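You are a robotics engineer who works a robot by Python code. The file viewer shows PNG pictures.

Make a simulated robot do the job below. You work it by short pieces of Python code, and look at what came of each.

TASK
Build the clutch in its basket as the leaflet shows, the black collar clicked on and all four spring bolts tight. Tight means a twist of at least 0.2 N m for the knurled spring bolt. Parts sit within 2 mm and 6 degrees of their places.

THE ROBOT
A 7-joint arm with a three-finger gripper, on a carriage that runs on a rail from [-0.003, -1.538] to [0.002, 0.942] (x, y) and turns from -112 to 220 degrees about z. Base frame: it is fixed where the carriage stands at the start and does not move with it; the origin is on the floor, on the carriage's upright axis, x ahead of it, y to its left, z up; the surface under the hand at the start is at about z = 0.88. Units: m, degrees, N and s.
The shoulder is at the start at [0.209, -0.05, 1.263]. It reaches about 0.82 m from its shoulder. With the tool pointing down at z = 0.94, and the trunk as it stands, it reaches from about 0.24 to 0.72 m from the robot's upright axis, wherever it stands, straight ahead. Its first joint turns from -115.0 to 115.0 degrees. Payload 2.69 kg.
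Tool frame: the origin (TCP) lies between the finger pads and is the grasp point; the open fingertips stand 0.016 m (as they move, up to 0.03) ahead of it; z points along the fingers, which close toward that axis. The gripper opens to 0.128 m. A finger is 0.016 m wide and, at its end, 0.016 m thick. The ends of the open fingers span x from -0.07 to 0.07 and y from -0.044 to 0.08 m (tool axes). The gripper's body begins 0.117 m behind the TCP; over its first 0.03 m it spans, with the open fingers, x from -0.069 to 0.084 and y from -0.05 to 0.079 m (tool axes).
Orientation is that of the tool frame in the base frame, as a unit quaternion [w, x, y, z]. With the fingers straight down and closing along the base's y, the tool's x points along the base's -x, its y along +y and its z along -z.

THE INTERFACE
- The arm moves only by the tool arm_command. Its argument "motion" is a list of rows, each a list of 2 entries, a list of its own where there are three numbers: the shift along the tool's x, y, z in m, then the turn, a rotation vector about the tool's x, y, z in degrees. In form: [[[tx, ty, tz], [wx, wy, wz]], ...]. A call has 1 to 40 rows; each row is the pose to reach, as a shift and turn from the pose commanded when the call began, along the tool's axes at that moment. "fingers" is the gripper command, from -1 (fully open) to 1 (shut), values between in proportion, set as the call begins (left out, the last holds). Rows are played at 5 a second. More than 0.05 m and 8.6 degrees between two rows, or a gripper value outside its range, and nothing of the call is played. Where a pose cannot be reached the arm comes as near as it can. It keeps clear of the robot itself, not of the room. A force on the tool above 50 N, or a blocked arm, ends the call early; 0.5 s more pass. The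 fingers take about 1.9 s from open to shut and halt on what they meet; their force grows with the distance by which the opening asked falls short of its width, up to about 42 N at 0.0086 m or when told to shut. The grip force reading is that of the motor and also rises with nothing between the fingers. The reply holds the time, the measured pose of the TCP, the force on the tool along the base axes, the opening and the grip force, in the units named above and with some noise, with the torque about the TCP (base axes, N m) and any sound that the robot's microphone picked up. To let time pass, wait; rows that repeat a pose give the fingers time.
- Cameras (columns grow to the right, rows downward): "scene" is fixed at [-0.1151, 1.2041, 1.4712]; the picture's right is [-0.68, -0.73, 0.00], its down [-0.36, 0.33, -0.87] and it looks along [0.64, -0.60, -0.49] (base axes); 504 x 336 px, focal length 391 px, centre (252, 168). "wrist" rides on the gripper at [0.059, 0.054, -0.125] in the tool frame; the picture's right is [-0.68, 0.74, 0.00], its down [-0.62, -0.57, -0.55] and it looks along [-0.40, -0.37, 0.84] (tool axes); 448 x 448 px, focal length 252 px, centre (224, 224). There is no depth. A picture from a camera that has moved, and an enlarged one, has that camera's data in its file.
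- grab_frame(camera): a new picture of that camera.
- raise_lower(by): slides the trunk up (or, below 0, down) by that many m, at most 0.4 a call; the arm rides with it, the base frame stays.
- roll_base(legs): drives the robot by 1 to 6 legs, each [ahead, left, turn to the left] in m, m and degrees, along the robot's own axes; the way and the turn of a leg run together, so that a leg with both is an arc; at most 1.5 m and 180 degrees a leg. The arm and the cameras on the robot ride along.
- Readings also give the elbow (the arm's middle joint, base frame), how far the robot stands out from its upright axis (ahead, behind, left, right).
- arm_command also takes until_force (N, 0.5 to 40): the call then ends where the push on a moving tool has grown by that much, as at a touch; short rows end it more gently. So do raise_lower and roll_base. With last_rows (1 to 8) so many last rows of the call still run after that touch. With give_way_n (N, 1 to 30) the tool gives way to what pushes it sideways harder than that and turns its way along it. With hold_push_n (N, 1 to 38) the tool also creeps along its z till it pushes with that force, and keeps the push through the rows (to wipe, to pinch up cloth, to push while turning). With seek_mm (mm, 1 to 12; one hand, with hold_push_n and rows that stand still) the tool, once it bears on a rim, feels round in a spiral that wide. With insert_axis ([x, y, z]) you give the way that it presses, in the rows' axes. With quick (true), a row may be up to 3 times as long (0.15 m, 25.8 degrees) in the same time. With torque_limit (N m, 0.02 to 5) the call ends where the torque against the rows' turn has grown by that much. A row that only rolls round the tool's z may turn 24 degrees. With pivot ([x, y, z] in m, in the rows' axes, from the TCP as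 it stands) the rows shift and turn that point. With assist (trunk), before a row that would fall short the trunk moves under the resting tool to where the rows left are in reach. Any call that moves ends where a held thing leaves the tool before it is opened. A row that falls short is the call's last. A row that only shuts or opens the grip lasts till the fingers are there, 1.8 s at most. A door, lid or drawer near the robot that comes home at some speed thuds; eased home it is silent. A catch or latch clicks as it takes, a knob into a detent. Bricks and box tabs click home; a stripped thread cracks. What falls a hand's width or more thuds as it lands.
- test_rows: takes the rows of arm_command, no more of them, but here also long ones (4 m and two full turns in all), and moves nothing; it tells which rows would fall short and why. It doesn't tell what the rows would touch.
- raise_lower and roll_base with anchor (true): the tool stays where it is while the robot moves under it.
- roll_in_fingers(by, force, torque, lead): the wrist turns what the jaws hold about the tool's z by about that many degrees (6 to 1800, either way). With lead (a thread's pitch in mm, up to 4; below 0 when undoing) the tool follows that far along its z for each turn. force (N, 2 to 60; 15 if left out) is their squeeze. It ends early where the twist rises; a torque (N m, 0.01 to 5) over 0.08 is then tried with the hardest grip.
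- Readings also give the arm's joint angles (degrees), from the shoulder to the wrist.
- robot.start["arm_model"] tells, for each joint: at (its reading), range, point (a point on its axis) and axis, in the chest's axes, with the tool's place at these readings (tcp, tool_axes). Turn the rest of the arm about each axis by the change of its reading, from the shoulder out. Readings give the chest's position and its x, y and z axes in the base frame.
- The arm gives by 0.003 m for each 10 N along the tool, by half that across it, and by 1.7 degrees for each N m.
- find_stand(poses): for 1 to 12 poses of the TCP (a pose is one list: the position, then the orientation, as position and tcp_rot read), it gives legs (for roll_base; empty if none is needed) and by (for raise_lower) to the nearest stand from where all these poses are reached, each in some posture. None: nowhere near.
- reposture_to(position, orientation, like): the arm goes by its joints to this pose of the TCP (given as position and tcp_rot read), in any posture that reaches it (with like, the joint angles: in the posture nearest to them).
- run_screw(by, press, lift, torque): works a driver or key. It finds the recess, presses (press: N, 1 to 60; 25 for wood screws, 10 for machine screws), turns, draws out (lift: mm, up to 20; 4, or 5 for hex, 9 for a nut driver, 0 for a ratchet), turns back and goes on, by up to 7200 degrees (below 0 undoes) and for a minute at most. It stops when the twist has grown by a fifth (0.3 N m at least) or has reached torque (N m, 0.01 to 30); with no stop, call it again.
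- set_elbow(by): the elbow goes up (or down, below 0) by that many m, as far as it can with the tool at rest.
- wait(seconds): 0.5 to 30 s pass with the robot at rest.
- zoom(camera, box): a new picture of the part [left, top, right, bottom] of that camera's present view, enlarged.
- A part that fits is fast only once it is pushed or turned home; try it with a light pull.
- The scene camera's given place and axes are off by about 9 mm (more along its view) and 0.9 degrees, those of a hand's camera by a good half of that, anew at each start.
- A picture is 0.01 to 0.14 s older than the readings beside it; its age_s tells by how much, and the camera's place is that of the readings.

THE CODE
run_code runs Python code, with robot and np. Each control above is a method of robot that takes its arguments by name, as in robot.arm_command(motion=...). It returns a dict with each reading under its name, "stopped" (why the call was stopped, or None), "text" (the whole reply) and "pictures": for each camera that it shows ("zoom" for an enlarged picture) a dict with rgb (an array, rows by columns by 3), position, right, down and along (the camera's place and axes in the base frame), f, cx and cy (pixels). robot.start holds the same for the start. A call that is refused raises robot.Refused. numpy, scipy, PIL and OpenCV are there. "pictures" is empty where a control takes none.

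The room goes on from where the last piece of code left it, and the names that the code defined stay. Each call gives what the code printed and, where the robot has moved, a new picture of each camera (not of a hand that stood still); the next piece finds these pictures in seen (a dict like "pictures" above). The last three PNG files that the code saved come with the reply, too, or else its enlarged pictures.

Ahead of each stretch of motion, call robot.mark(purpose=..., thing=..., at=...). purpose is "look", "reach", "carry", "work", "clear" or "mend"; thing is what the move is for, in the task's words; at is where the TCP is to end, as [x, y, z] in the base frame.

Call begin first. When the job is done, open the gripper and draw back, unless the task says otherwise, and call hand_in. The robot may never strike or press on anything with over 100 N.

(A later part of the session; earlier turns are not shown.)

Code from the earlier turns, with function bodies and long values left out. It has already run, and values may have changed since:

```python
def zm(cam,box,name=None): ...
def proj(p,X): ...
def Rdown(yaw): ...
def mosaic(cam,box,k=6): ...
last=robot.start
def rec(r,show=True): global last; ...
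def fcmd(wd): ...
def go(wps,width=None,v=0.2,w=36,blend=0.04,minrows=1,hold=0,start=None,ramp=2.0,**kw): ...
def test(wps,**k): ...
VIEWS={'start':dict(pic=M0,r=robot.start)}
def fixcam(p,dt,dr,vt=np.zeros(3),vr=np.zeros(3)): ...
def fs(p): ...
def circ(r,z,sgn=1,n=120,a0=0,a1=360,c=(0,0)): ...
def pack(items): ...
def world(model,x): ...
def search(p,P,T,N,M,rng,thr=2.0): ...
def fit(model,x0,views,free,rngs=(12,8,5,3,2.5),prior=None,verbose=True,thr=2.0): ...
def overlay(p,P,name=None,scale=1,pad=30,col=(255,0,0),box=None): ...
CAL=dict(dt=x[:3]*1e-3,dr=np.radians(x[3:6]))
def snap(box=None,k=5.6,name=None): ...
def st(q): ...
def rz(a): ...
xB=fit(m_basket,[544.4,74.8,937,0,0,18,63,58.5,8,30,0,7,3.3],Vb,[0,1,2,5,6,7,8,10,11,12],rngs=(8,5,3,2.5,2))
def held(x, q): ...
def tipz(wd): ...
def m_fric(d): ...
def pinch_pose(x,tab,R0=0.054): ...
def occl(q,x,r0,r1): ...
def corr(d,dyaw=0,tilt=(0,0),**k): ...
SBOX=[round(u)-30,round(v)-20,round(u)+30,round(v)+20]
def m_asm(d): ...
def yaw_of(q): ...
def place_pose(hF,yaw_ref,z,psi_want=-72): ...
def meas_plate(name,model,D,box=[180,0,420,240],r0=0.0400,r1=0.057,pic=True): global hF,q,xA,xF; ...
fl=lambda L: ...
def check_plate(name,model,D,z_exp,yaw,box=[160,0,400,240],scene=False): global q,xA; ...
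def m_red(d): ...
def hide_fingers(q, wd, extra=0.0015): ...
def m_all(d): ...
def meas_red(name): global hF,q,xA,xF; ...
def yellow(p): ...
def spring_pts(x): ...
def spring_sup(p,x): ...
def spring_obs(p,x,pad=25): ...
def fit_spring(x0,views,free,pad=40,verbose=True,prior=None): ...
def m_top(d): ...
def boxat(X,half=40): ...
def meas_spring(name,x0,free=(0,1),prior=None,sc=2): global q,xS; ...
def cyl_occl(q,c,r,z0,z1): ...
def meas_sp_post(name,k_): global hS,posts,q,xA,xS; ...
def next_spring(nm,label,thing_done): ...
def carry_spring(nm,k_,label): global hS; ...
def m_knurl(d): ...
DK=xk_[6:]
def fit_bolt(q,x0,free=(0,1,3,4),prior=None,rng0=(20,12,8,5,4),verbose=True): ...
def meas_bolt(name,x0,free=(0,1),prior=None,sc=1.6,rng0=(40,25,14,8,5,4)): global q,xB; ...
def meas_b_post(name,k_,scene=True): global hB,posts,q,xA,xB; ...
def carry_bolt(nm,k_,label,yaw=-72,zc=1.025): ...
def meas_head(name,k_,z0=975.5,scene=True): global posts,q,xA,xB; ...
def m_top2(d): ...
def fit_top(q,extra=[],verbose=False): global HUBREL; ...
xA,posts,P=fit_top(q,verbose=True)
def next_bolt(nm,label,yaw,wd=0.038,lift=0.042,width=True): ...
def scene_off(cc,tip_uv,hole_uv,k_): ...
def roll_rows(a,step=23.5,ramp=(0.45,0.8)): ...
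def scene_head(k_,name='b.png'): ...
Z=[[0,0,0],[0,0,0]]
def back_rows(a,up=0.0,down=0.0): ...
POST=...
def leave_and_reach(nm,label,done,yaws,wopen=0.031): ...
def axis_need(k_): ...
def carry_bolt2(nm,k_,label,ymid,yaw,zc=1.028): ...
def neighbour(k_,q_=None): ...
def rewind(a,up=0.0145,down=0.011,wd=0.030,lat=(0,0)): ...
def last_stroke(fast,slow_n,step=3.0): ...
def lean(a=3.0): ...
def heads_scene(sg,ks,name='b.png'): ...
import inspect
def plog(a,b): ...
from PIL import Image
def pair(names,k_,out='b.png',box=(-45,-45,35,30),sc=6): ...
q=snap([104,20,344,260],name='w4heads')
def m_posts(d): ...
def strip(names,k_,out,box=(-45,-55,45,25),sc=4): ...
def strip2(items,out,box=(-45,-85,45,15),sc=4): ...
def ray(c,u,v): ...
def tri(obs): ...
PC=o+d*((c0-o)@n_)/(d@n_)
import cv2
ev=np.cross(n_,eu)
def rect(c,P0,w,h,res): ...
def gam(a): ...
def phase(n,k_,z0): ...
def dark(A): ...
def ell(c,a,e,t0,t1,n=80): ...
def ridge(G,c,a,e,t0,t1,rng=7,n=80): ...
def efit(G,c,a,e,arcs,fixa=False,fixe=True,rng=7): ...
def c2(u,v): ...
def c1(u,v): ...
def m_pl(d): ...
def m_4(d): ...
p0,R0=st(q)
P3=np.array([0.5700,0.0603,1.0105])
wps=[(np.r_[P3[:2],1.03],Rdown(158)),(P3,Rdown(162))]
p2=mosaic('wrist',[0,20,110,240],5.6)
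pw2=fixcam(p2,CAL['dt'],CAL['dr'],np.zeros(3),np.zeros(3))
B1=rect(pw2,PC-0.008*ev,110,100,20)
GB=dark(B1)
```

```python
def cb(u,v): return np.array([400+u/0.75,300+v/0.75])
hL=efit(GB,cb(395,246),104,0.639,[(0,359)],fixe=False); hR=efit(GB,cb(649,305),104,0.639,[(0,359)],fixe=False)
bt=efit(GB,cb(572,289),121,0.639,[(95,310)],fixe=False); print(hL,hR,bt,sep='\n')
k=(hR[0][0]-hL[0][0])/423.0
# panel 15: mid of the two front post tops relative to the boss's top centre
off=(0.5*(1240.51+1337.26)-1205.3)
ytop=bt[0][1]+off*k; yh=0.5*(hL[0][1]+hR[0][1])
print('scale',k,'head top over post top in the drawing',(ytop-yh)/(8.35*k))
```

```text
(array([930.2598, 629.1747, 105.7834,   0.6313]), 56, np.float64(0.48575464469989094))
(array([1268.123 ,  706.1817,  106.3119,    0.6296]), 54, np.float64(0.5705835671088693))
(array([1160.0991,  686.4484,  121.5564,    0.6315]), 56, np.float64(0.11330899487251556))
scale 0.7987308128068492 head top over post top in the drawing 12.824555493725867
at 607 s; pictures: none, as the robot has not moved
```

```python
def undo(a=279,lat=(0,0),first=False,wd=0.017,lim=0.3):
    l=q['Rt'].T@np.array([lat[0],lat[1],0])*1e-3
    rr=roll_rows(-a)
    if first: rr=[[[0,0,0],[0,0,-3.0]]]+[[[0,0,0],[0,0,-3.0+r_[1][2]]] for r_ in roll_rows(-(a-3),ramp=(0.35,0.7))]
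    rows=[[[l[0],l[1],0],[0,0,0]]]+[[[l[0],l[1],r_[1][2]/360*1e-3],r_[1]] for r_ in rr]
    return rec(robot.arm_command(motion=rows,fingers=fcmd(wd),torque_limit=lim))
p0,R0=st(q)
go([(p0+np.array([0.5,0,-17.3])*1e-3,Rdown(162))],start=(p0,R0),v=0.06,hold=1,ramp=1.5)
meas_head('m3b',3,974.8,scene=False)
e=xB[:2]-q['pt'][:2]*1e3
if np.linalg.norm(e)<1.6 and last['stopped'] is None and abs(last['contact_force'][2])<3:
    undo(279,lat=0.5*e,first=True,wd=0.012,lim=0.7)
    meas_head('m3c',3,975.5)
```

```text
t 608.5 pos [0.5705 0.0599 0.9912] yaw/ry/rx [161.81  -0.11  -0.02] F [-1.1, -0.2, -0.3] M [-0.02, 0.0, 0.02] w 0.0313 ff 0.1 stop None
    joint angles: [2.9, 35.8, 51.7, 70.8, -18.3, 67.4, 139.4] | joints allow a turn about the tool's z of: [40.0, -320.0] | trunk travel left (down, up): [-0.834, 0.156] | robot x, y, heading: [0.0009, 0.3722, -1.5]
post points seen 0
bolt [569.76  59.89 973.62  -0.12  -0.84  -0.74] inl 164 / 182
hub [544.31  74.45 915.79   0.58   0.25 -71.19  -2.88   0.    -0.  ] head top - post top [-0.34  0.15 10.85] head top - TCP [ -0.1   -0.07 -17.89]
t 612.8 pos [0.5699 0.0601 0.9915] yaw/ry/rx [81.24  0.05  0.41] F [-1.1, 2.9, 0.2] M [0.11, 0.01, -0.02] w 0.0249 ff 41.8 stop None
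    joint angles: [37.0, -9.4, 47.6, 79.4, -16.3, 62.3, -127.3] | joints allow a turn about the tool's z of: [320.0, -50.0] | trunk travel left (down, up): [-0.834, 0.156] | robot x, y, heading: [0.0009, 0.3722, -1.5]
post points seen 0
bolt [569.33  58.54 975.63   0.52  -0.44   8.54] inl 92 / 113
hub [543.35  72.65 915.81   0.23   0.03 -70.72  -2.88   0.    -0.  ] head top - post top [ 0.25  0.09 12.64] head top - TCP [ -0.37  -0.6  -16.46]
at 613 s; pictures: scene, wrist, a.png, b.png
```

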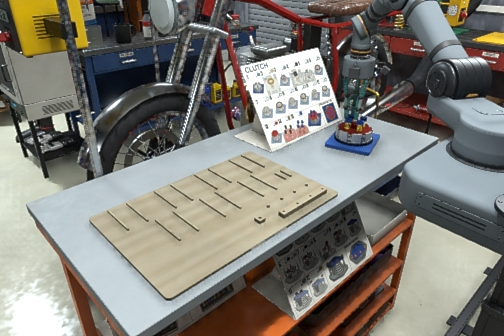

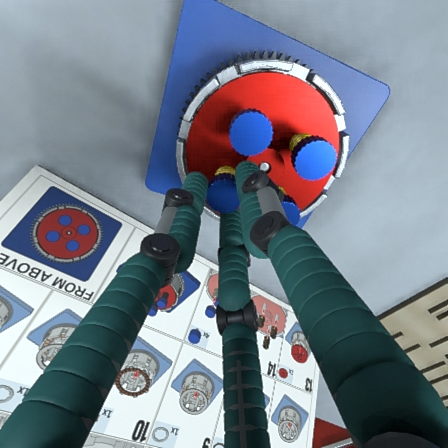

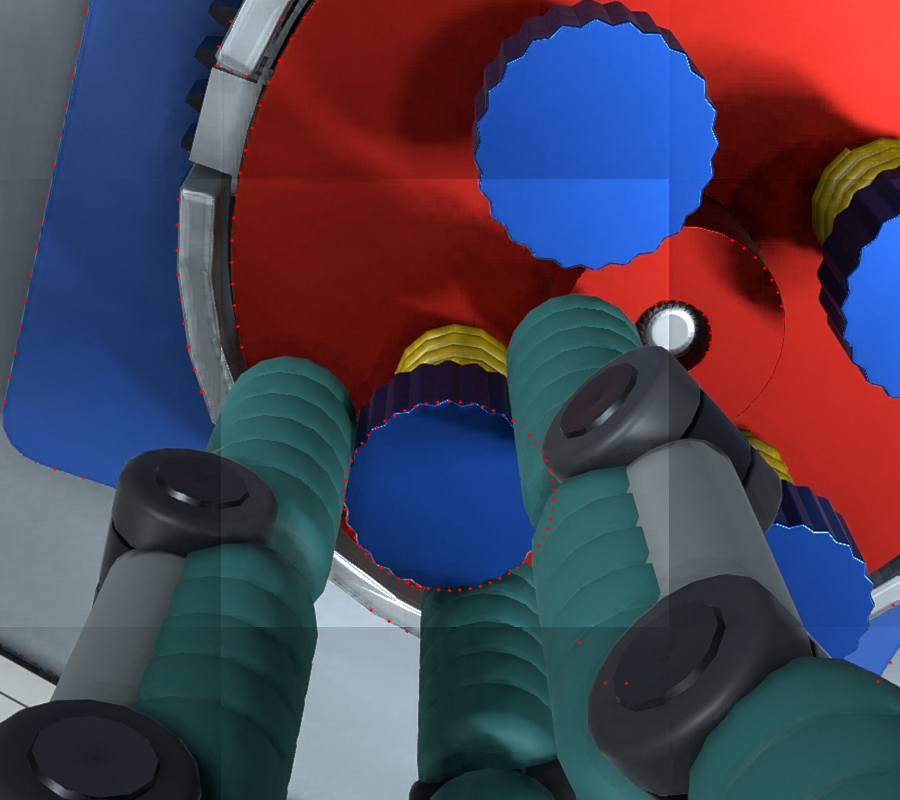

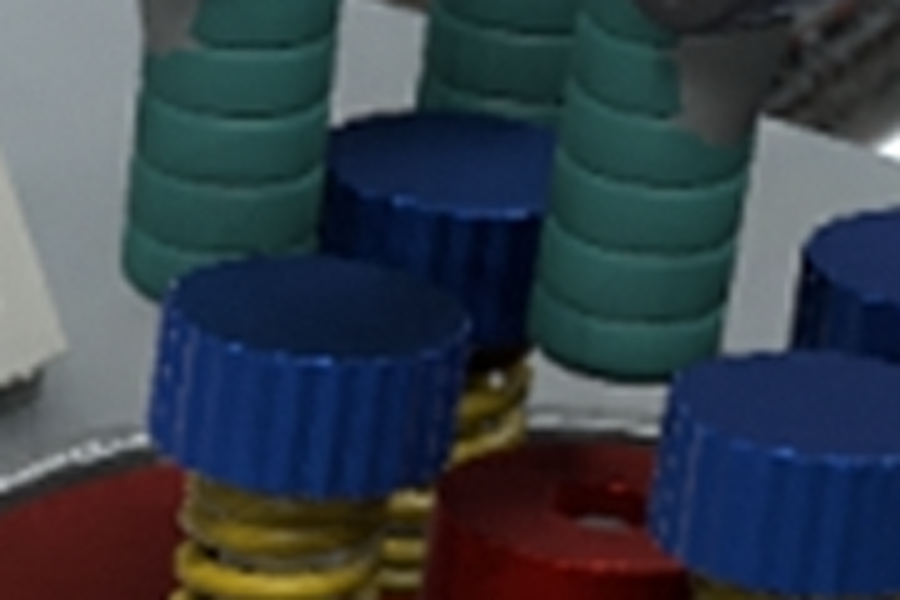

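```python
def cycle_undo(name,k_,z0,up,down,lat=(0,0),a=279):
    rewind(-a,up=up,down=down,lat=lat)
    if last['stopped'] is not None: return False
    meas_head(name,k_,z0,scene=False)
    e=xB[:2]-q['pt'][:2]*1e3
    if np.linalg.norm(e)>1.7 or abs(last['contact_force'][2])>3: print('off',e); return False
    undo(a,lat=0.55*e)
    meas_head(name+'u',k_,z0+0.8)
    return last['stopped'] is None
cycle_undo('m3d',3,975.5,0.0172,0.0148,lat=(-0.2,-0.3))
```

```text
t 617.1 pos [0.5714 0.0577 0.9961] yaw/ry/rx [161.94  -0.38   0.17] F [-0.4, -0.4, 0.0] M [-0.01, 0.01, 0.01] w 0.0298 ff 0.0 stop None
    joint angles: [2.0, 37.1, 51.8, 69.7, -18.5, 68.5, 138.4] | joints allow a turn about the tool's z of: [40.0, -320.0] | trunk travel left (down, up): [-0.834, 0.156] | robot x, y, heading: [0.0009, 0.3722, -1.5]
post points seen 0
bolt [571.1   59.32 976.28   0.32  -1.08   8.28] inl 111 / 155
hub [545.04  73.49 916.62   0.53   0.12 -70.99  -2.88   0.    -0.  ] head top - post top [ 0.32  0.41 12.61] head top - TCP [  0.16   1.17 -19.21]
t 620.9 pos [0.5698 0.0606 0.9965] yaw/ry/rx [80.83 -0.25  0.06] F [2.1, -0.4, 0.4] M [-0.09, -0.05, 0.01] w 0.0248 ff 32.4 stop None
    joint angles: [36.1, -8.4, 46.7, 80.3, -16.5, 61.9, -126.8] | joints allow a turn about the tool's z of: [320.0, -50.0] | trunk travel left (down, up): [-0.834, 0.156] | robot x, y, heading: [0.0009, 0.3722, -1.5]
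post points seen 0
bolt [569.35  59.56 977.97   0.26  -0.61   1.97] inl 90 / 117
hub [543.6   73.32 916.81   0.07  -0.02 -70.52  -2.88   0.    -0.  ] head top - post top [ 0.01  0.24 13.92] head top - TCP [ -0.3   -0.83 -18.82]
at 621 s; pictures: scene, wrist, a.png, b.png
```

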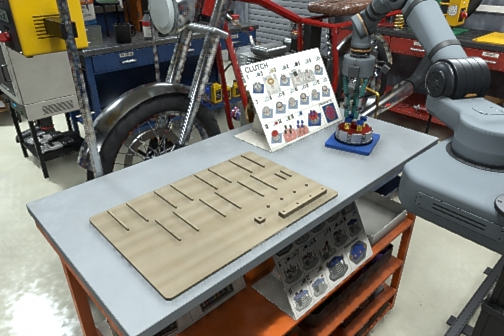

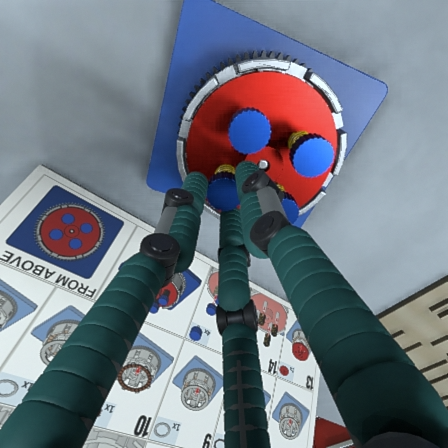

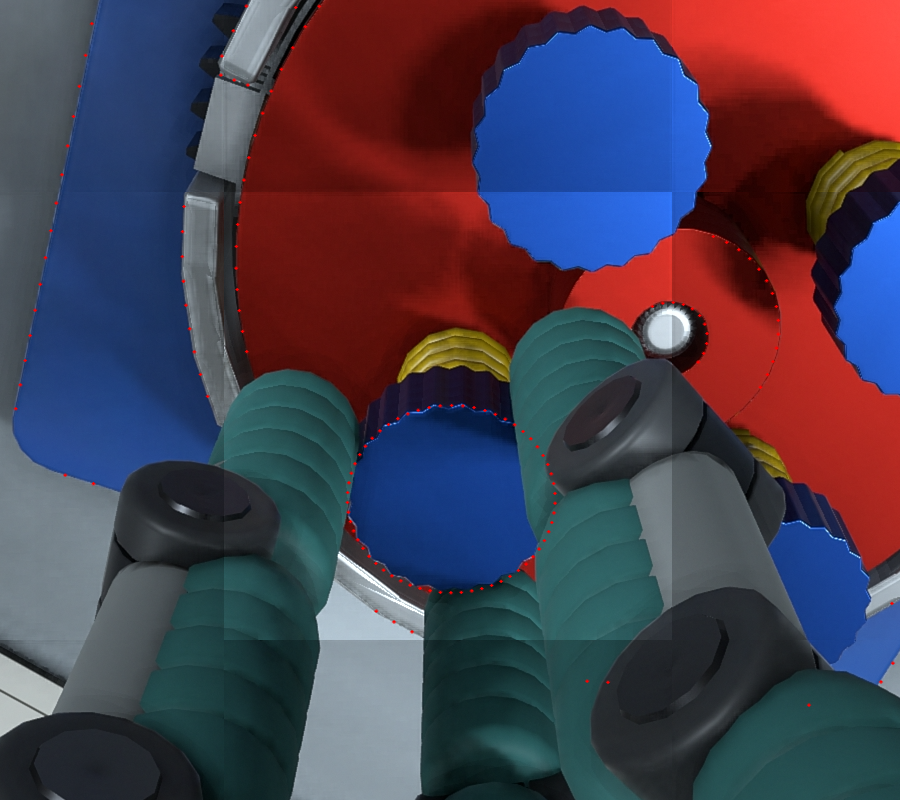

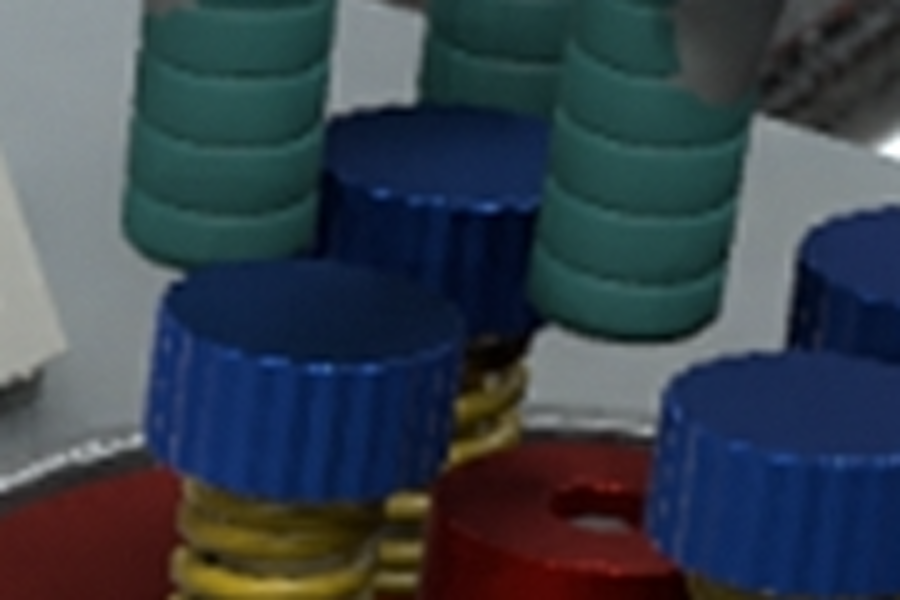

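```python
ok=cycle_undo('m3e',3,976.3,0.0135,0.0148,lat=(-0.6,0.2))
if ok:
    d=-(xB[2]-q['pt'][2]*1e3)-18.0
    ok=cycle_undo('m3f',3,977.1,0.0135,0.0135+d*1e-3+0.0008,lat=(-0.6,0.2))
```

```text
t 625.2 pos [0.5691 0.061  0.9936] yaw/ry/rx [161.94  -0.15   0.21] F [0.3, 0.0, 0.0] M [-0.02, -0.02, -0.01] w 0.0294 ff 0.0 stop None
    joint angles: [1.2, 38.2, 51.9, 69.8, -18.4, 68.7, 138.1] | joints allow a turn about the tool's z of: [40.0, -320.0] | trunk travel left (down, up): [-0.834, 0.156] | robot x, y, heading: [0.0009, 0.3722, -1.5]
post points seen 0
bolt [570.79  59.75 976.12   0.05  -1.1    2.03] inl 128 / 184
hub [544.78  73.61 916.15   0.52   0.11 -71.19  -2.88   0.    -0.  ] head top - post top [ 0.33  0.79 12.92] head top - TCP [  1.5   -1.12 -18.41]
off [ 1.5001 -1.1173]
at 625 s; pictures: scene, wrist, a.png
```

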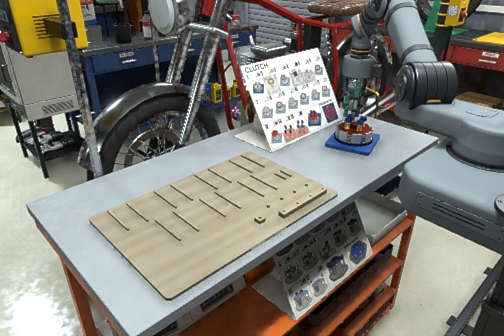

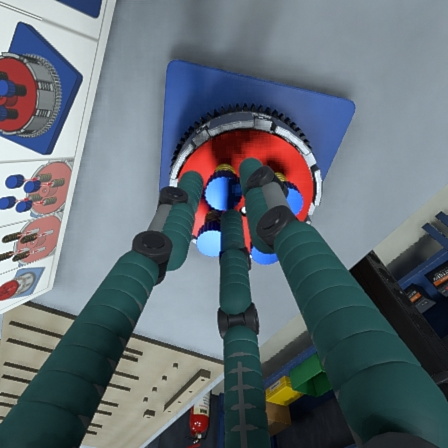

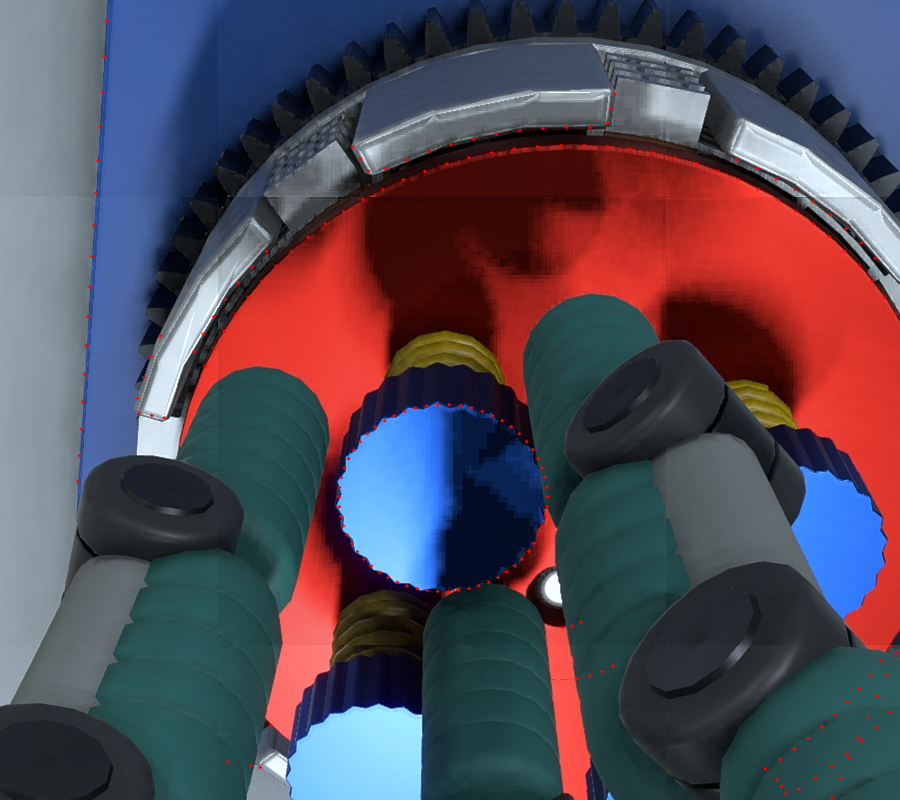

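```python
undo(279,lat=(0.85,-0.7))
meas_head('m3eu',3,977.2)
```

```text
t 628.9 pos [0.5703 0.059  0.9954] yaw/ry/rx [81.08 -0.03  0.32] F [-2.4, 2.8, 0.2] M [0.11, -0.04, -0.03] w 0.0248 ff 32.0 stop None
    joint angles: [35.7, -7.7, 47.2, 79.7, -16.5, 62.5, -127.8] | joints allow a turn about the tool's z of: [320.0, -50.0] | trunk travel left (down, up): [-0.834, 0.156] | robot x, y, heading: [0.0009, 0.3722, -1.5]
post points seen 0
bolt [569.65  58.84 977.81   0.21  -0.44  11.18] inl 97 / 116
hub [543.72  73.18 916.86   0.26  -0.   -70.89  -2.88   0.    -0.  ] head top - post top [ 0.27 -0.04 13.77] head top - TCP [ -0.23  -0.53 -17.77]
at 629 s; pictures: scene, wrist, a.png, b.png
```

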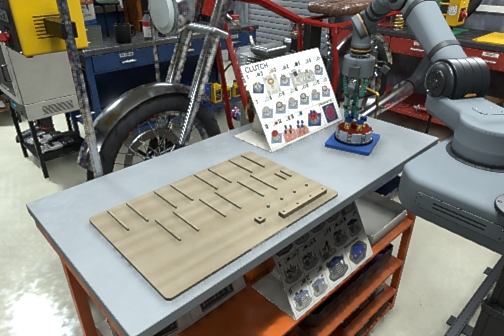

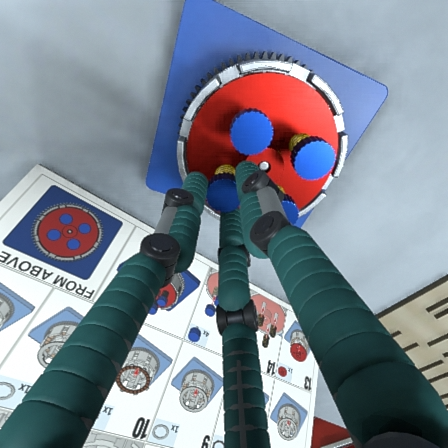

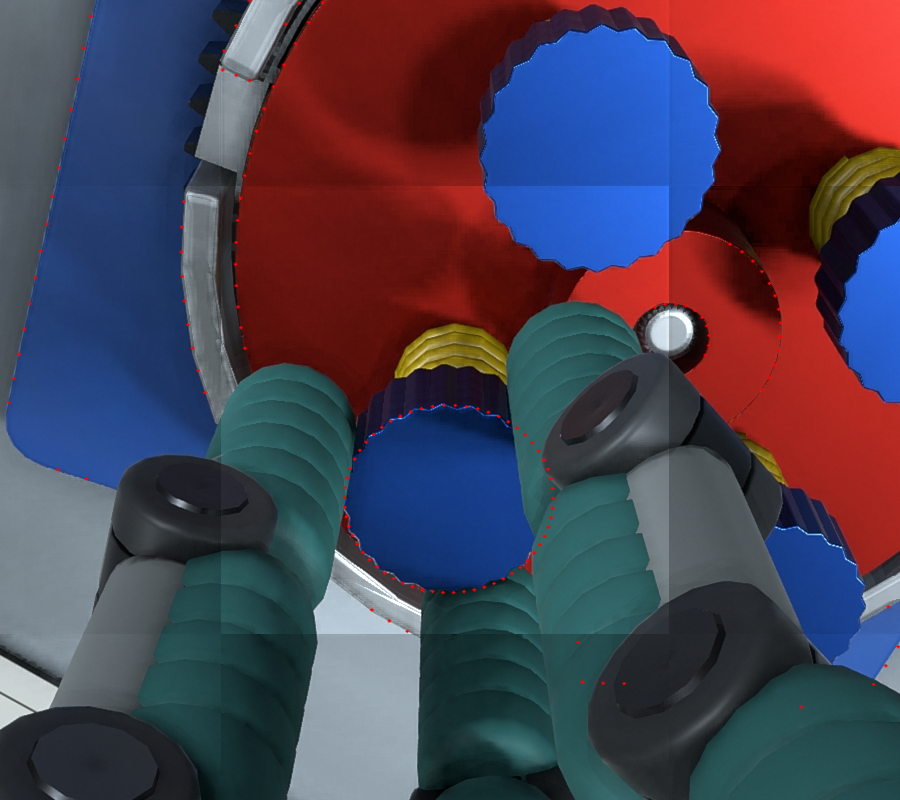

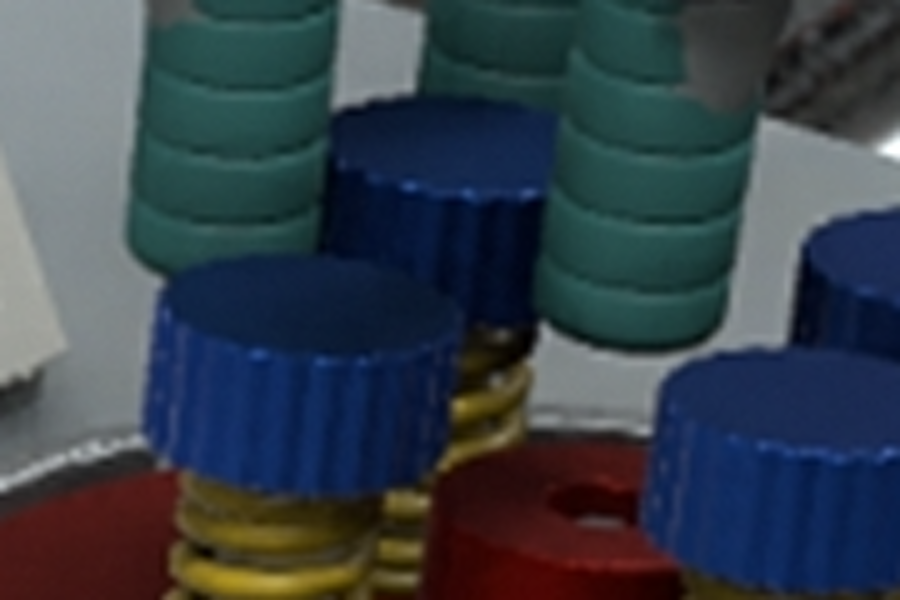

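```python
rewind(-279,up=0.0140,down=0.0135,lat=(-0.3,0.3))
meas_head('m3f',3,977.1,scene=False)
e=xB[:2]-q['pt'][:2]*1e3
if np.linalg.norm(e)<2.2 and last['stopped'] is None and abs(last['contact_force'][2])<3:
    undo(305,lat=0.55*e,lim=0.25)
    meas_head('m3fu',3,978.0)
```

```text
t 633.1 pos [0.5688 0.0598 0.9961] yaw/ry/rx [162.06  -0.26   0.19] F [0.0, 0.7, -0.2] M [-0.01, 0.01, 0.01] w 0.0296 ff 0.0 stop None
    joint angles: [0.6, 39.0, 51.8, 69.4, -18.6, 69.0, 137.9] | joints allow a turn about the tool's z of: [40.0, -320.0] | trunk travel left (down, up): [-0.834, 0.156] | robot x, y, heading: [0.0009, 0.3722, -1.5]
post points seen 0
bolt [570.72  59.39 976.87   0.04  -1.08  11.08] inl 141 / 175
hub [545.06  73.61 916.49   0.62   0.07 -71.13  -2.88   0.    -0.  ] head top - post top [-0.    0.48 13.32] head top - TCP [  1.19  -0.34 -19.65]
t 637.4 pos [0.5699 0.0605 0.9974] yaw/ry/rx [107.25  -0.04   0.25] F [-0.3, 0.6, -0.1] M [-0.01, 0.0, -0.02] w 0.0234 ff 30.2 stop None
    joint angles: [38.0, -10.9, 47.2, 79.1, -16.8, 63.1, -153.0] | joints allow a turn about the tool's z of: [340.0, -20.0] | trunk travel left (down, up): [-0.834, 0.156] | robot x, y, heading: [0.0009, 0.3722, -1.5]
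post points seen 0
bolt [570.69  59.35 978.89   0.18  -0.76   1.38] inl 85 / 105
hub [544.6   73.49 916.59   0.15   0.04 -70.66  -2.88   0.    -0.  ] head top - post top [ 0.34 -0.03 15.11] head top - TCP [  0.08  -0.51 -18.82]
at 637 s; pictures: scene, wrist, a.png, b.png
```

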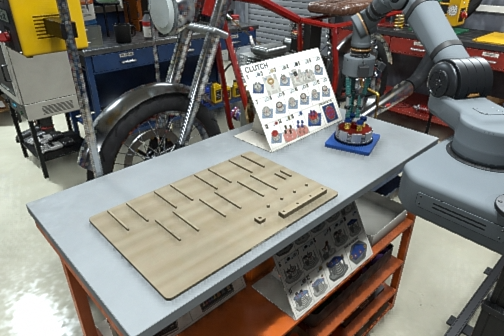

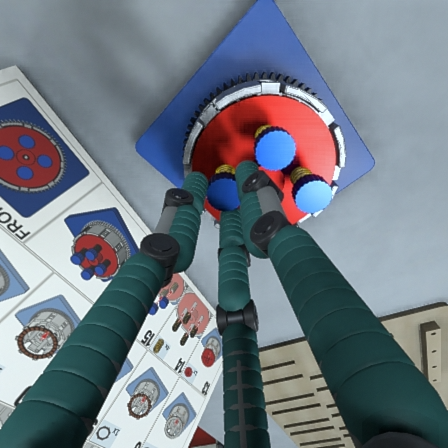

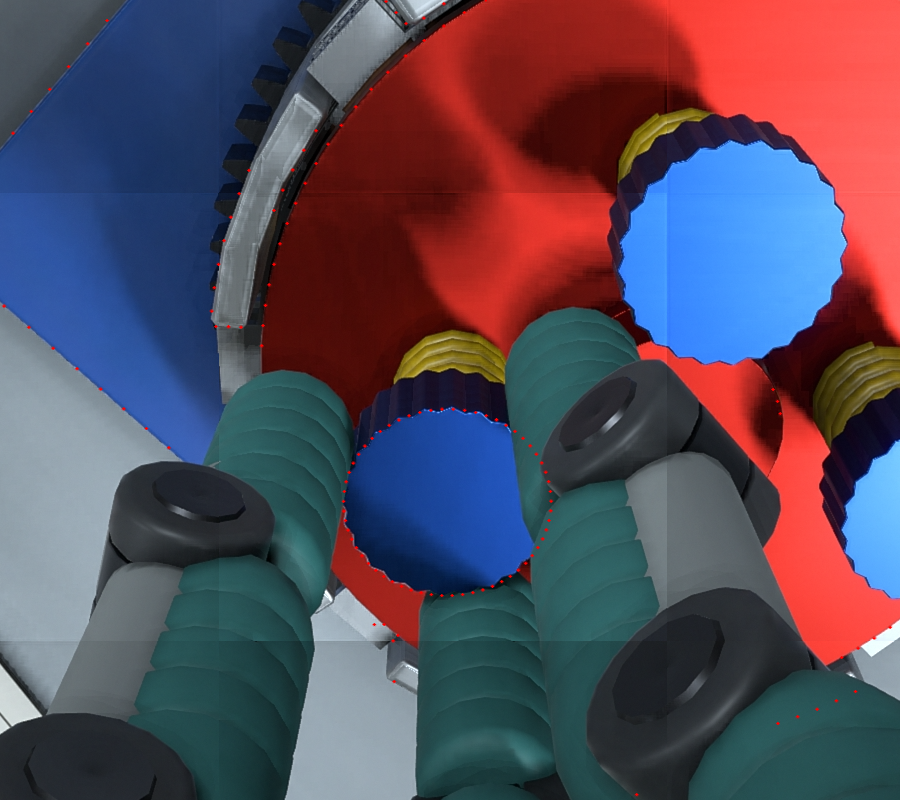

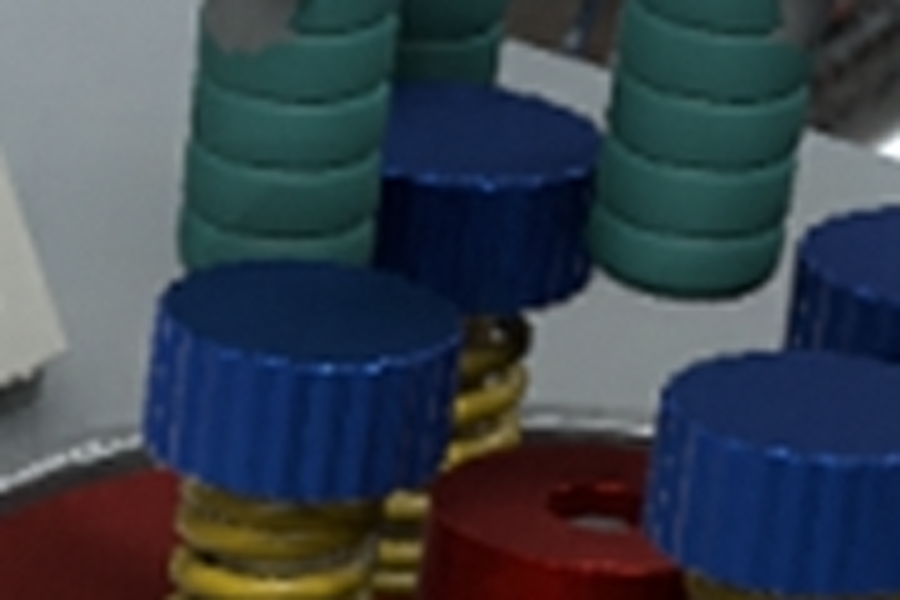

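```python
def hz(k_,z0,sg=None,name='b.png',hubang=61.8):
    sg=sg or fs(zm('scene',SBOX)); rgb=np.asarray(sg['rgb']).astype(float)
    fing=((rgb[...,1]>rgb[...,0]+12)&(rgb[...,1]>rgb[...,2]-6)).astype(np.uint8); fing=cv2.dilate(cv2.morphologyEx(fing,cv2.MORPH_OPEN,np.ones((3,3),np.uint8)),np.ones((7,7),np.uint8))
    a_=np.radians(hubang+90*k_); c=np.array([544.2+29.28*np.cos(a_),74.8+29.28*np.sin(a_)])
    vs=[cyl_occl(sg,POST[j][:2]*1e-3,0.0132,0.964,0.977) for j in (0,1) if j!=k_]
    def vis(P,uv):
        uv=proj(sg,P); ii=np.clip(uv.astype(int),0,[503,335]); ok=fing[ii[:,1],ii[:,0]]==0
        for v in vs: ok&=v(P,uv)
        return ok
    m=lambda d: pack([circ(0.0122,0,1,120)+(0,),circ(0.0122,-0.0116,1,120)+(1,)])
    sg['vis']=vis
    x=fit(m,np.r_[c,z0,0,0,0],[sg],[0,1,2],rngs=(6,4,3,2),prior={0:(c[0],0.3),1:(c[1],0.3)},verbose=False)
    P,T,N,M=world(m,x); face=((np.array(sg['position'])-P)*N).sum(1)>0; k=vis(P,None)&((M==0)|face); del sg['vis']
    cc=proj(sg,np.r_[c,972][None]*1e-3)[0]
    if name: overlay(sg,P[k],name,scale=5,box=[cc[0]-70,cc[1]-55,cc[0]+70,cc[1]+55])
    print('post',k_,'head top over post',round(x[2]-963.45,2),'xy off',(x[:2]-c).round(2),'n',int(k.sum())); return x[2]-963.45
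for n,k_,z0 in (('bdgs',0,979.4),('bafs',1,979.4),('bbgs',3,978),('bces',2,978.2),('s4heads',0,976.4),('s4heads',3,974.7),('m3fus',3,978.2)): print(n,end=' '); hz(k_,z0,VIEWS[n],None)
rec(robot.arm_command(motion=[[[0,0,-0.0015*(i+1)],[0,0,0]] for i in range(3)]+[[[0,0,-0.0045],[0,0,0]]],until_force=5))
q=snap(); hz(3,982.5)
```

```text
bdgs post 0 head top over post 15.89 xy off [0.1  0.07] n 68
bafs post 1 head top over post 15.52 xy off [-0.41 -0.24] n 67
bbgs post 3 head top over post 14.07 xy off [0.18 0.1 ] n 46
bces post 2 head top over post 14.54 xy off [0.03 0.01] n 55
s4heads post 0 head top over post 13.09 xy off [0.21 0.13] n 180
s4heads post 3 head top over post 11.29 xy off [-0.22 -0.14] n 146
m3fus post 3 head top over post 14.63 xy off [0.27 0.15] n 61
t 638.3 pos [0.5702 0.0604 1.0016] yaw/ry/rx [107.15  -0.04   0.25] F [0.0, 0.4, -0.7] M [0.02, -0.03, -0.03] w 0.0234 ff 29.4 stop None
    joint angles: [37.9, -10.8, 46.6, 78.9, -17.1, 63.9, -153.1] | joints allow a turn about the tool's z of: [340.0, -20.0] | trunk travel left (down, up): [-0.834, 0.156] | robot x, y, heading: [0.0009, 0.3722, -1.5]
post 3 head top over post 19.26 xy off [0.18 0.1 ] n 77
at 638 s; pictures: scene, wrist, b.png
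```

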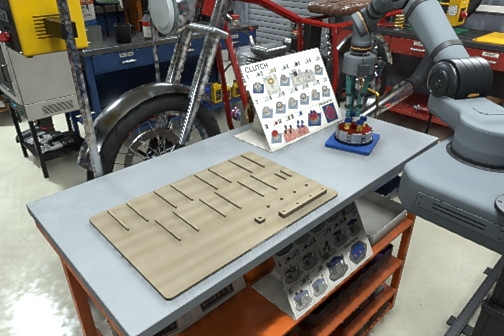

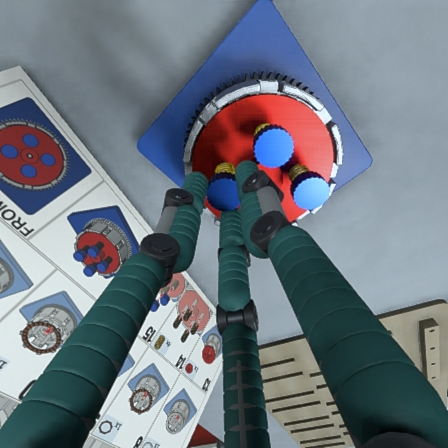

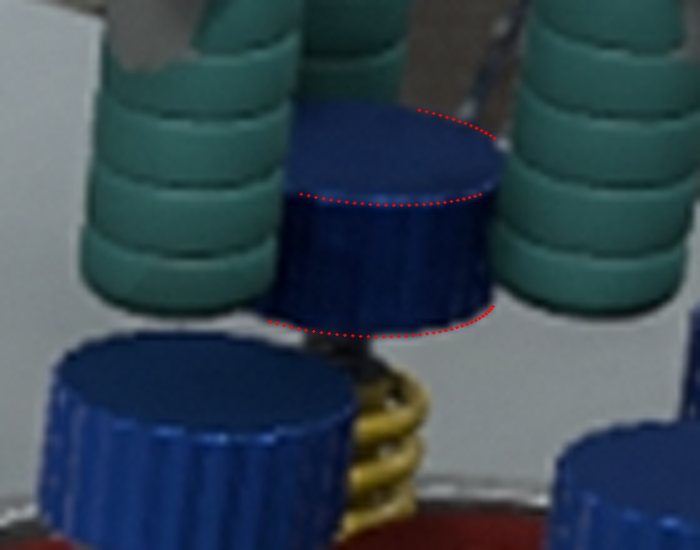

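```python
zs=[0.9,1.6]+list(np.arange(2.0,5.01,0.3))
rec(robot.arm_command(motion=[[[0,0,z*1e-3],[0,0,0]] for z in zs],until_force=3))
q=snap(); hz(3,979.0)
```

```text
t 641.1 pos [0.5702 0.0598 0.9977] yaw/ry/rx [107.15  -0.11   0.34] F [-0.1, 2.6, -0.2] M [0.06, -0.02, 0.01] w 0.0234 ff 29.6 stop None
    joint angles: [38.0, -10.8, 47.3, 78.8, -16.8, 63.4, -153.2] | joints allow a turn about the tool's z of: [340.0, -20.0] | trunk travel left (down, up): [-0.834, 0.156] | robot x, y, heading: [0.0009, 0.3722, -1.5]
post 3 head top over post 15.25 xy off [0.22 0.12] n 64
at 641 s; pictures: scene, wrist, b.png
```

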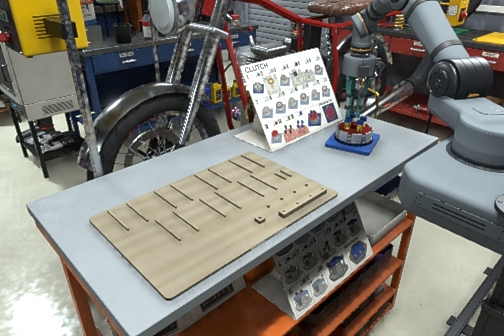

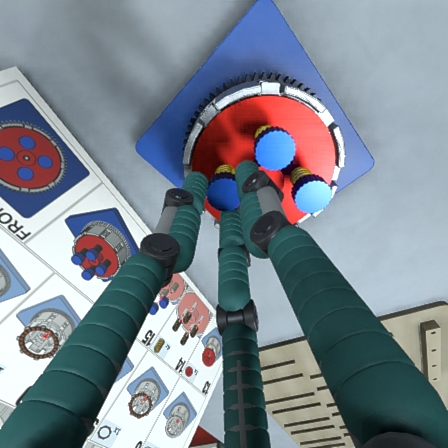

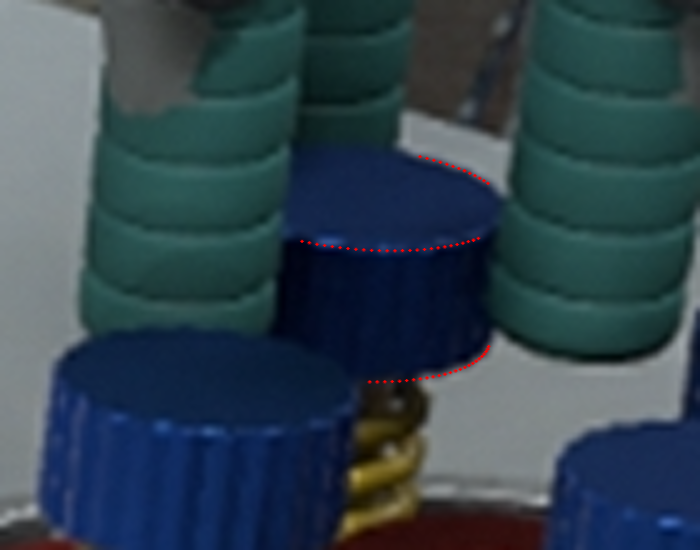

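```python
rec(robot.arm_command(motion=[Z]*3,hold_push_n=3))
q=snap(); hz(3,978.5)
```

```text
t 641.9 pos [0.5699 0.0589 0.997 ] yaw/ry/rx [106.99   0.14   0.39] F [1.3, 2.6, 4.1] M [0.1, 0.08, -0.01] w 0.0234 ff 30.2 stop None
    mean force: [0.33, 2.26, 1.62] | joint angles: [38.0, -10.8, 47.5, 78.7, -16.8, 63.4, -153.2] | joints allow a turn about the tool's z of: [340.0, -20.0] | trunk travel left (down, up): [-0.834, 0.156] | robot x, y, heading: [0.0009, 0.3722, -1.5]
post 3 head top over post 14.36 xy off [0.07 0.04] n 67
at 642 s; pictures: scene, wrist, b.png
```

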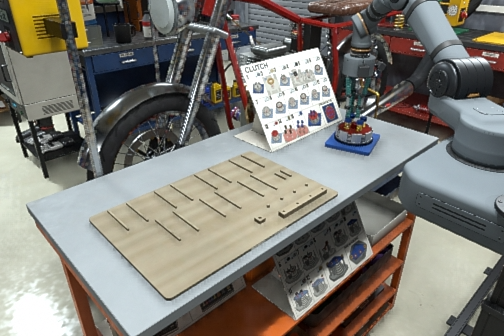

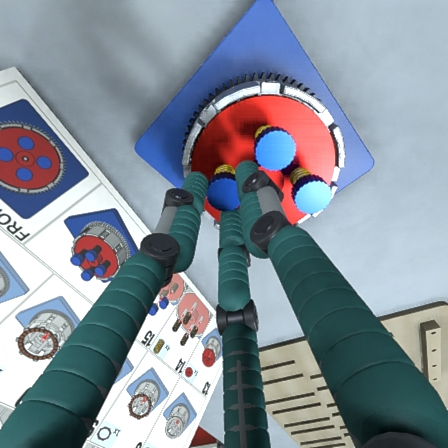

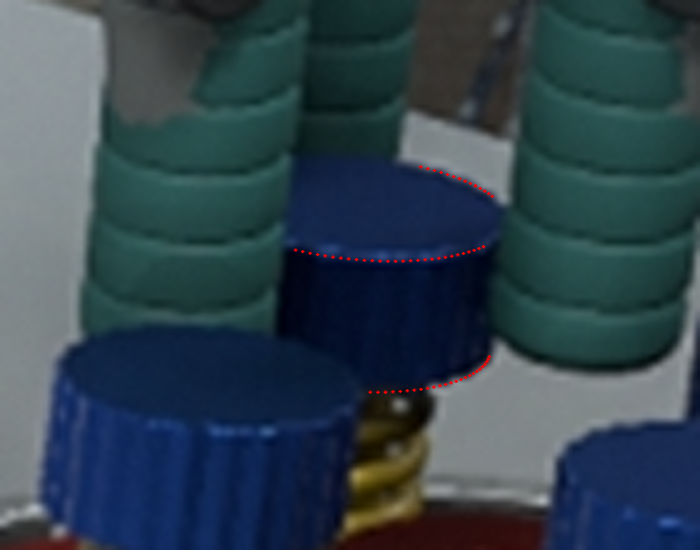

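```python
l=q['Rt'].T@np.array([0.2,0.6,0])*1e-3
rec(robot.arm_command(motion=[[[l[0],l[1],-z*1e-3],[0,0,0]] for z in (3,7.5,12.2,12.2)],until_force=8))
q=snap([104,60,344,300]); h=hz(3,989.0,name=None)
q['vis']=hide_fingers(q,last['width'],0.0005); xB=fit_bolt(q,np.r_[q['pt'][:2]*1e3,q['pt'][2]*1e3-18.8,0,0,0],(0,1,3,4),rng0=(12,8,5,4)); del q['vis']; hB=held(xB,q)
meas_b_post('m3g',3); axis_need(3)
xs={k_:neighbour(k_) for k_ in (1,2)}
d=xs[1][:2]-xs[2][:2]; d=d/np.linalg.norm(d)*41.41; P3h=0.5*(xs[1][:2]+xs[2][:2])-0.5*d+np.array([d[1],-d[0]]); print('post3 from heads',P3h.round(2),'fit',posts[3].round(2))
```

```text
t 643.0 pos [0.5699 0.0588 0.9975] yaw/ry/rx [107.15  -0.04   0.25] F [-0.1, 0.3, -0.4] M [0.01, 0.0, 0.03] w 0.0234 ff 30.9 stop stopped in row 3: the force on the tool changed by as much as was asked; the commanded pose now lies on the row's line, as far along as the tool got
    joint angles: [38.0, -10.8, 47.0, 79.3, -16.8, 62.9, -152.8] | joints allow a turn about the tool's z of: [340.0, -20.0] | trunk travel left (down, up): [-0.834, 0.156] | robot x, y, heading: [0.0009, 0.3722, -1.5] | stopped in row 3: the force on the tool changed by as much as was asked; the commanded pose now lies on the row's line, as far along as the tool got
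post 3 head top over post 26.06 xy off [-0.06 -0.04] n 55
bolt [569.71  58.17 978.93   0.14  -1.45   1.02] inl 82 / 98
bolt [569.71  58.17 978.93   0.14  -1.44   1.  ] inl 83 / 99
post points seen 0
hub [544.09  72.99 916.58   0.1   -0.08 -70.88  -2.88   0.    -0.  ] post - bolt tip [-0.58  0.59  7.5 ] tip in tool [ 0.8  -0.32 41.39]
post - tool axis [-0.03 -0.05] TCP over post 33.9
bolt on post 1 top - post [-0.12  0.66 11.56] knurl - hub 10.5
bolt on post 2 top - post [0.07 0.4  9.89] knurl - hub 8.92
post3 from heads [569.7   59.46] fit [569.7   58.82 963.83]
at 643 s; pictures: scene, wrist, a.png, b.png
```

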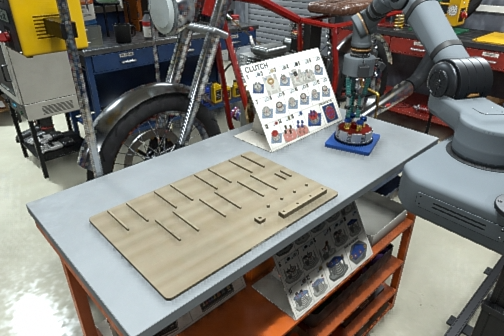

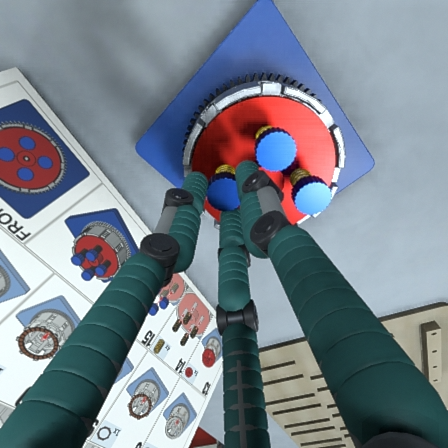

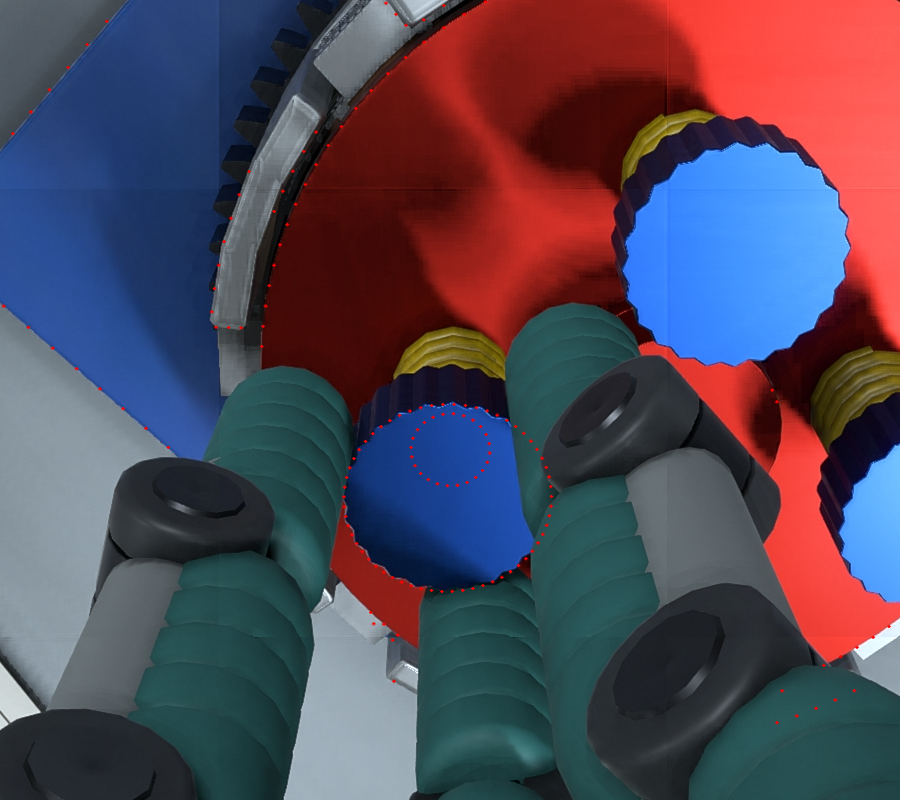

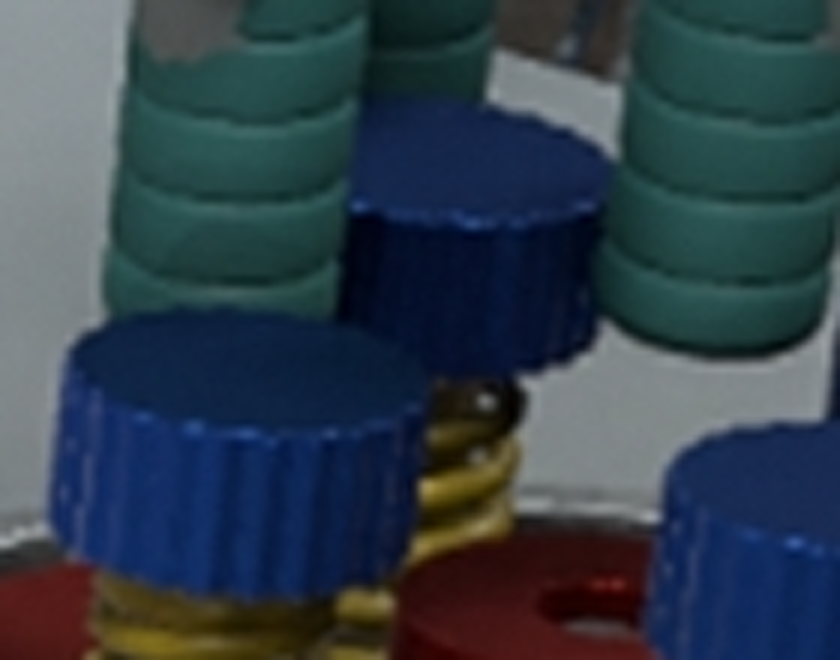

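```python
hz(3,978.0)
print([(j['at'],j['range']) for j in robot.start['arm_model']['joints']] if isinstance(robot.start['arm_model'],dict) and 'joints' in robot.start['arm_model'] else robot.start['arm_model'])
print(robot.test_rows(motion=[[[0,0,0],[0,0,-a]] for a in (10,15,20,25,30,35,40)])['text'])
```

```text
post 3 head top over post 14.68 xy off [0.06 0.03] n 66
{'at': [18.49, -27.11, 7.17, 123.75, -15.29, 57.32, -6.67], 'range': [[-112.0, 112.0], [-135.0, 135.0], [-18.0, 155.0], [2.0, 147.0], [-164.0, 164.0], [-164.0, 164.0], [-172.0, 172.0]], 'point': [[0.06, 0.0, -0.1], [0.2089, -0.0498, -0.02], [0.2089, -0.0498, 0.0], [0.2788, -0.0392, 0.2806], [0.3572, -0.0273, 0.2582], [0.4757, -0.0094, 0.1544], [0.4757, -0.0094, 0.0844]], 'axis': [[0.0, 0.0, -1.0], [0.0, 0.0, -1.0], [-0.1498, 0.9887, 0.0], [-0.1498, 0.9887, 0.0], [0.7471, 0.1132, -0.6551], [0.1007, 0.8601, -0.5002], [0.0, 0.0, -1.0]], 'slides': [False, False, False, False, False, False, False], 'tcp': [0.4756, -0.0094, -0.1256], 'tool_axes': [[-1.0, 0.0001, 0.0], [0.0001, 1.0, 0.0], [0.0, 0.0, -1.0]]}
would fall short: row 5, 6, 7 (row 5: joint 7 at its end (1 is at the shoulder); short by 0.001 m and 5.0 degrees; another posture of the arm reaches the last pose; with assist the robot looks for a place from which the rows are in reach)
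at 643 s; pictures: scene, wrist, b.png
```

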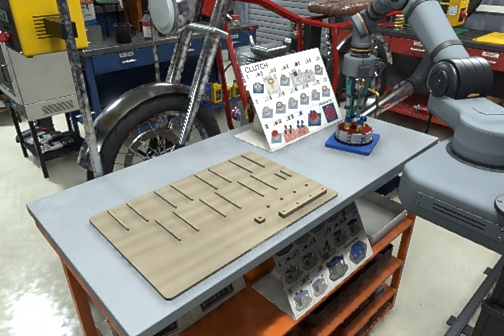

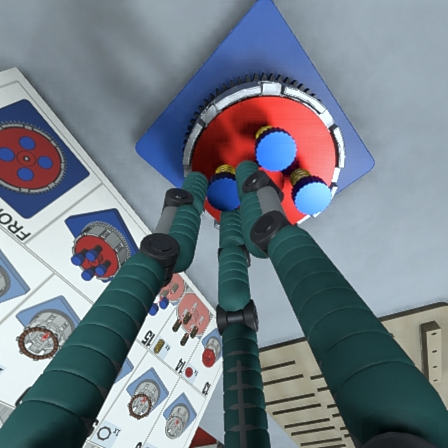

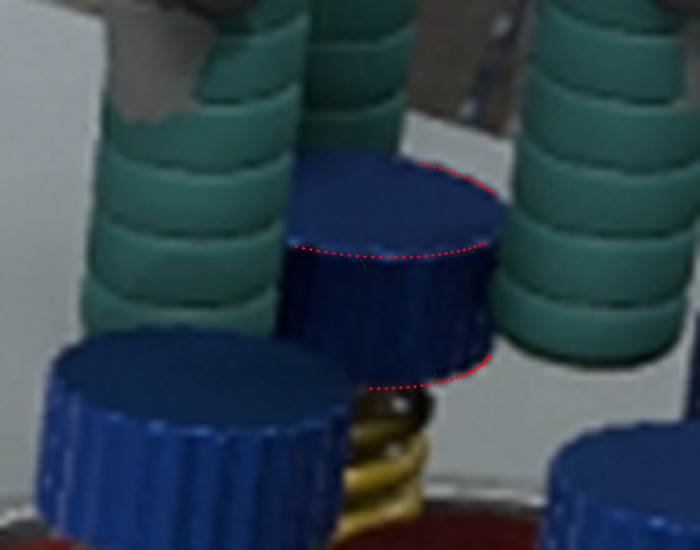

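```python
rows=[[[0,0,0],[0,0,-8]],[[0,0,-0.0003],[0,0,-16]],[[0,0,-0.0006],[0,0,-22]],[[0,0,-0.0014],[0,0,-22]],[[0,0,-0.0024],[0,0,-22]],[[0,0,-0.0034],[0,0,-22]],[[0,0,-0.0034],[0,0,-22]]]
rec(robot.arm_command(motion=rows,until_force=6))
q=snap(); hz(3,963.45+14.7+(last['position'][2]-0.9975)*1e3)
```

```text
t 644.6 pos [0.5702 0.0593 1.0002] yaw/ry/rx [128.71  -0.1    0.21] F [-0.4, 0.3, -0.8] M [-0.01, 0.0, -0.04] w 0.0234 ff 30.6 stop None
    joint angles: [46.4, -22.1, 48.1, 76.3, -17.5, 65.3, -172.4] | joints allow a turn about the tool's z of: [360.0, 0.0] | trunk travel left (down, up): [-0.834, 0.156] | robot x, y, heading: [0.0009, 0.3722, -1.5]
post 3 head top over post 17.55 xy off [0.08 0.04] n 67
at 645 s; pictures: scene, wrist, b.png
```

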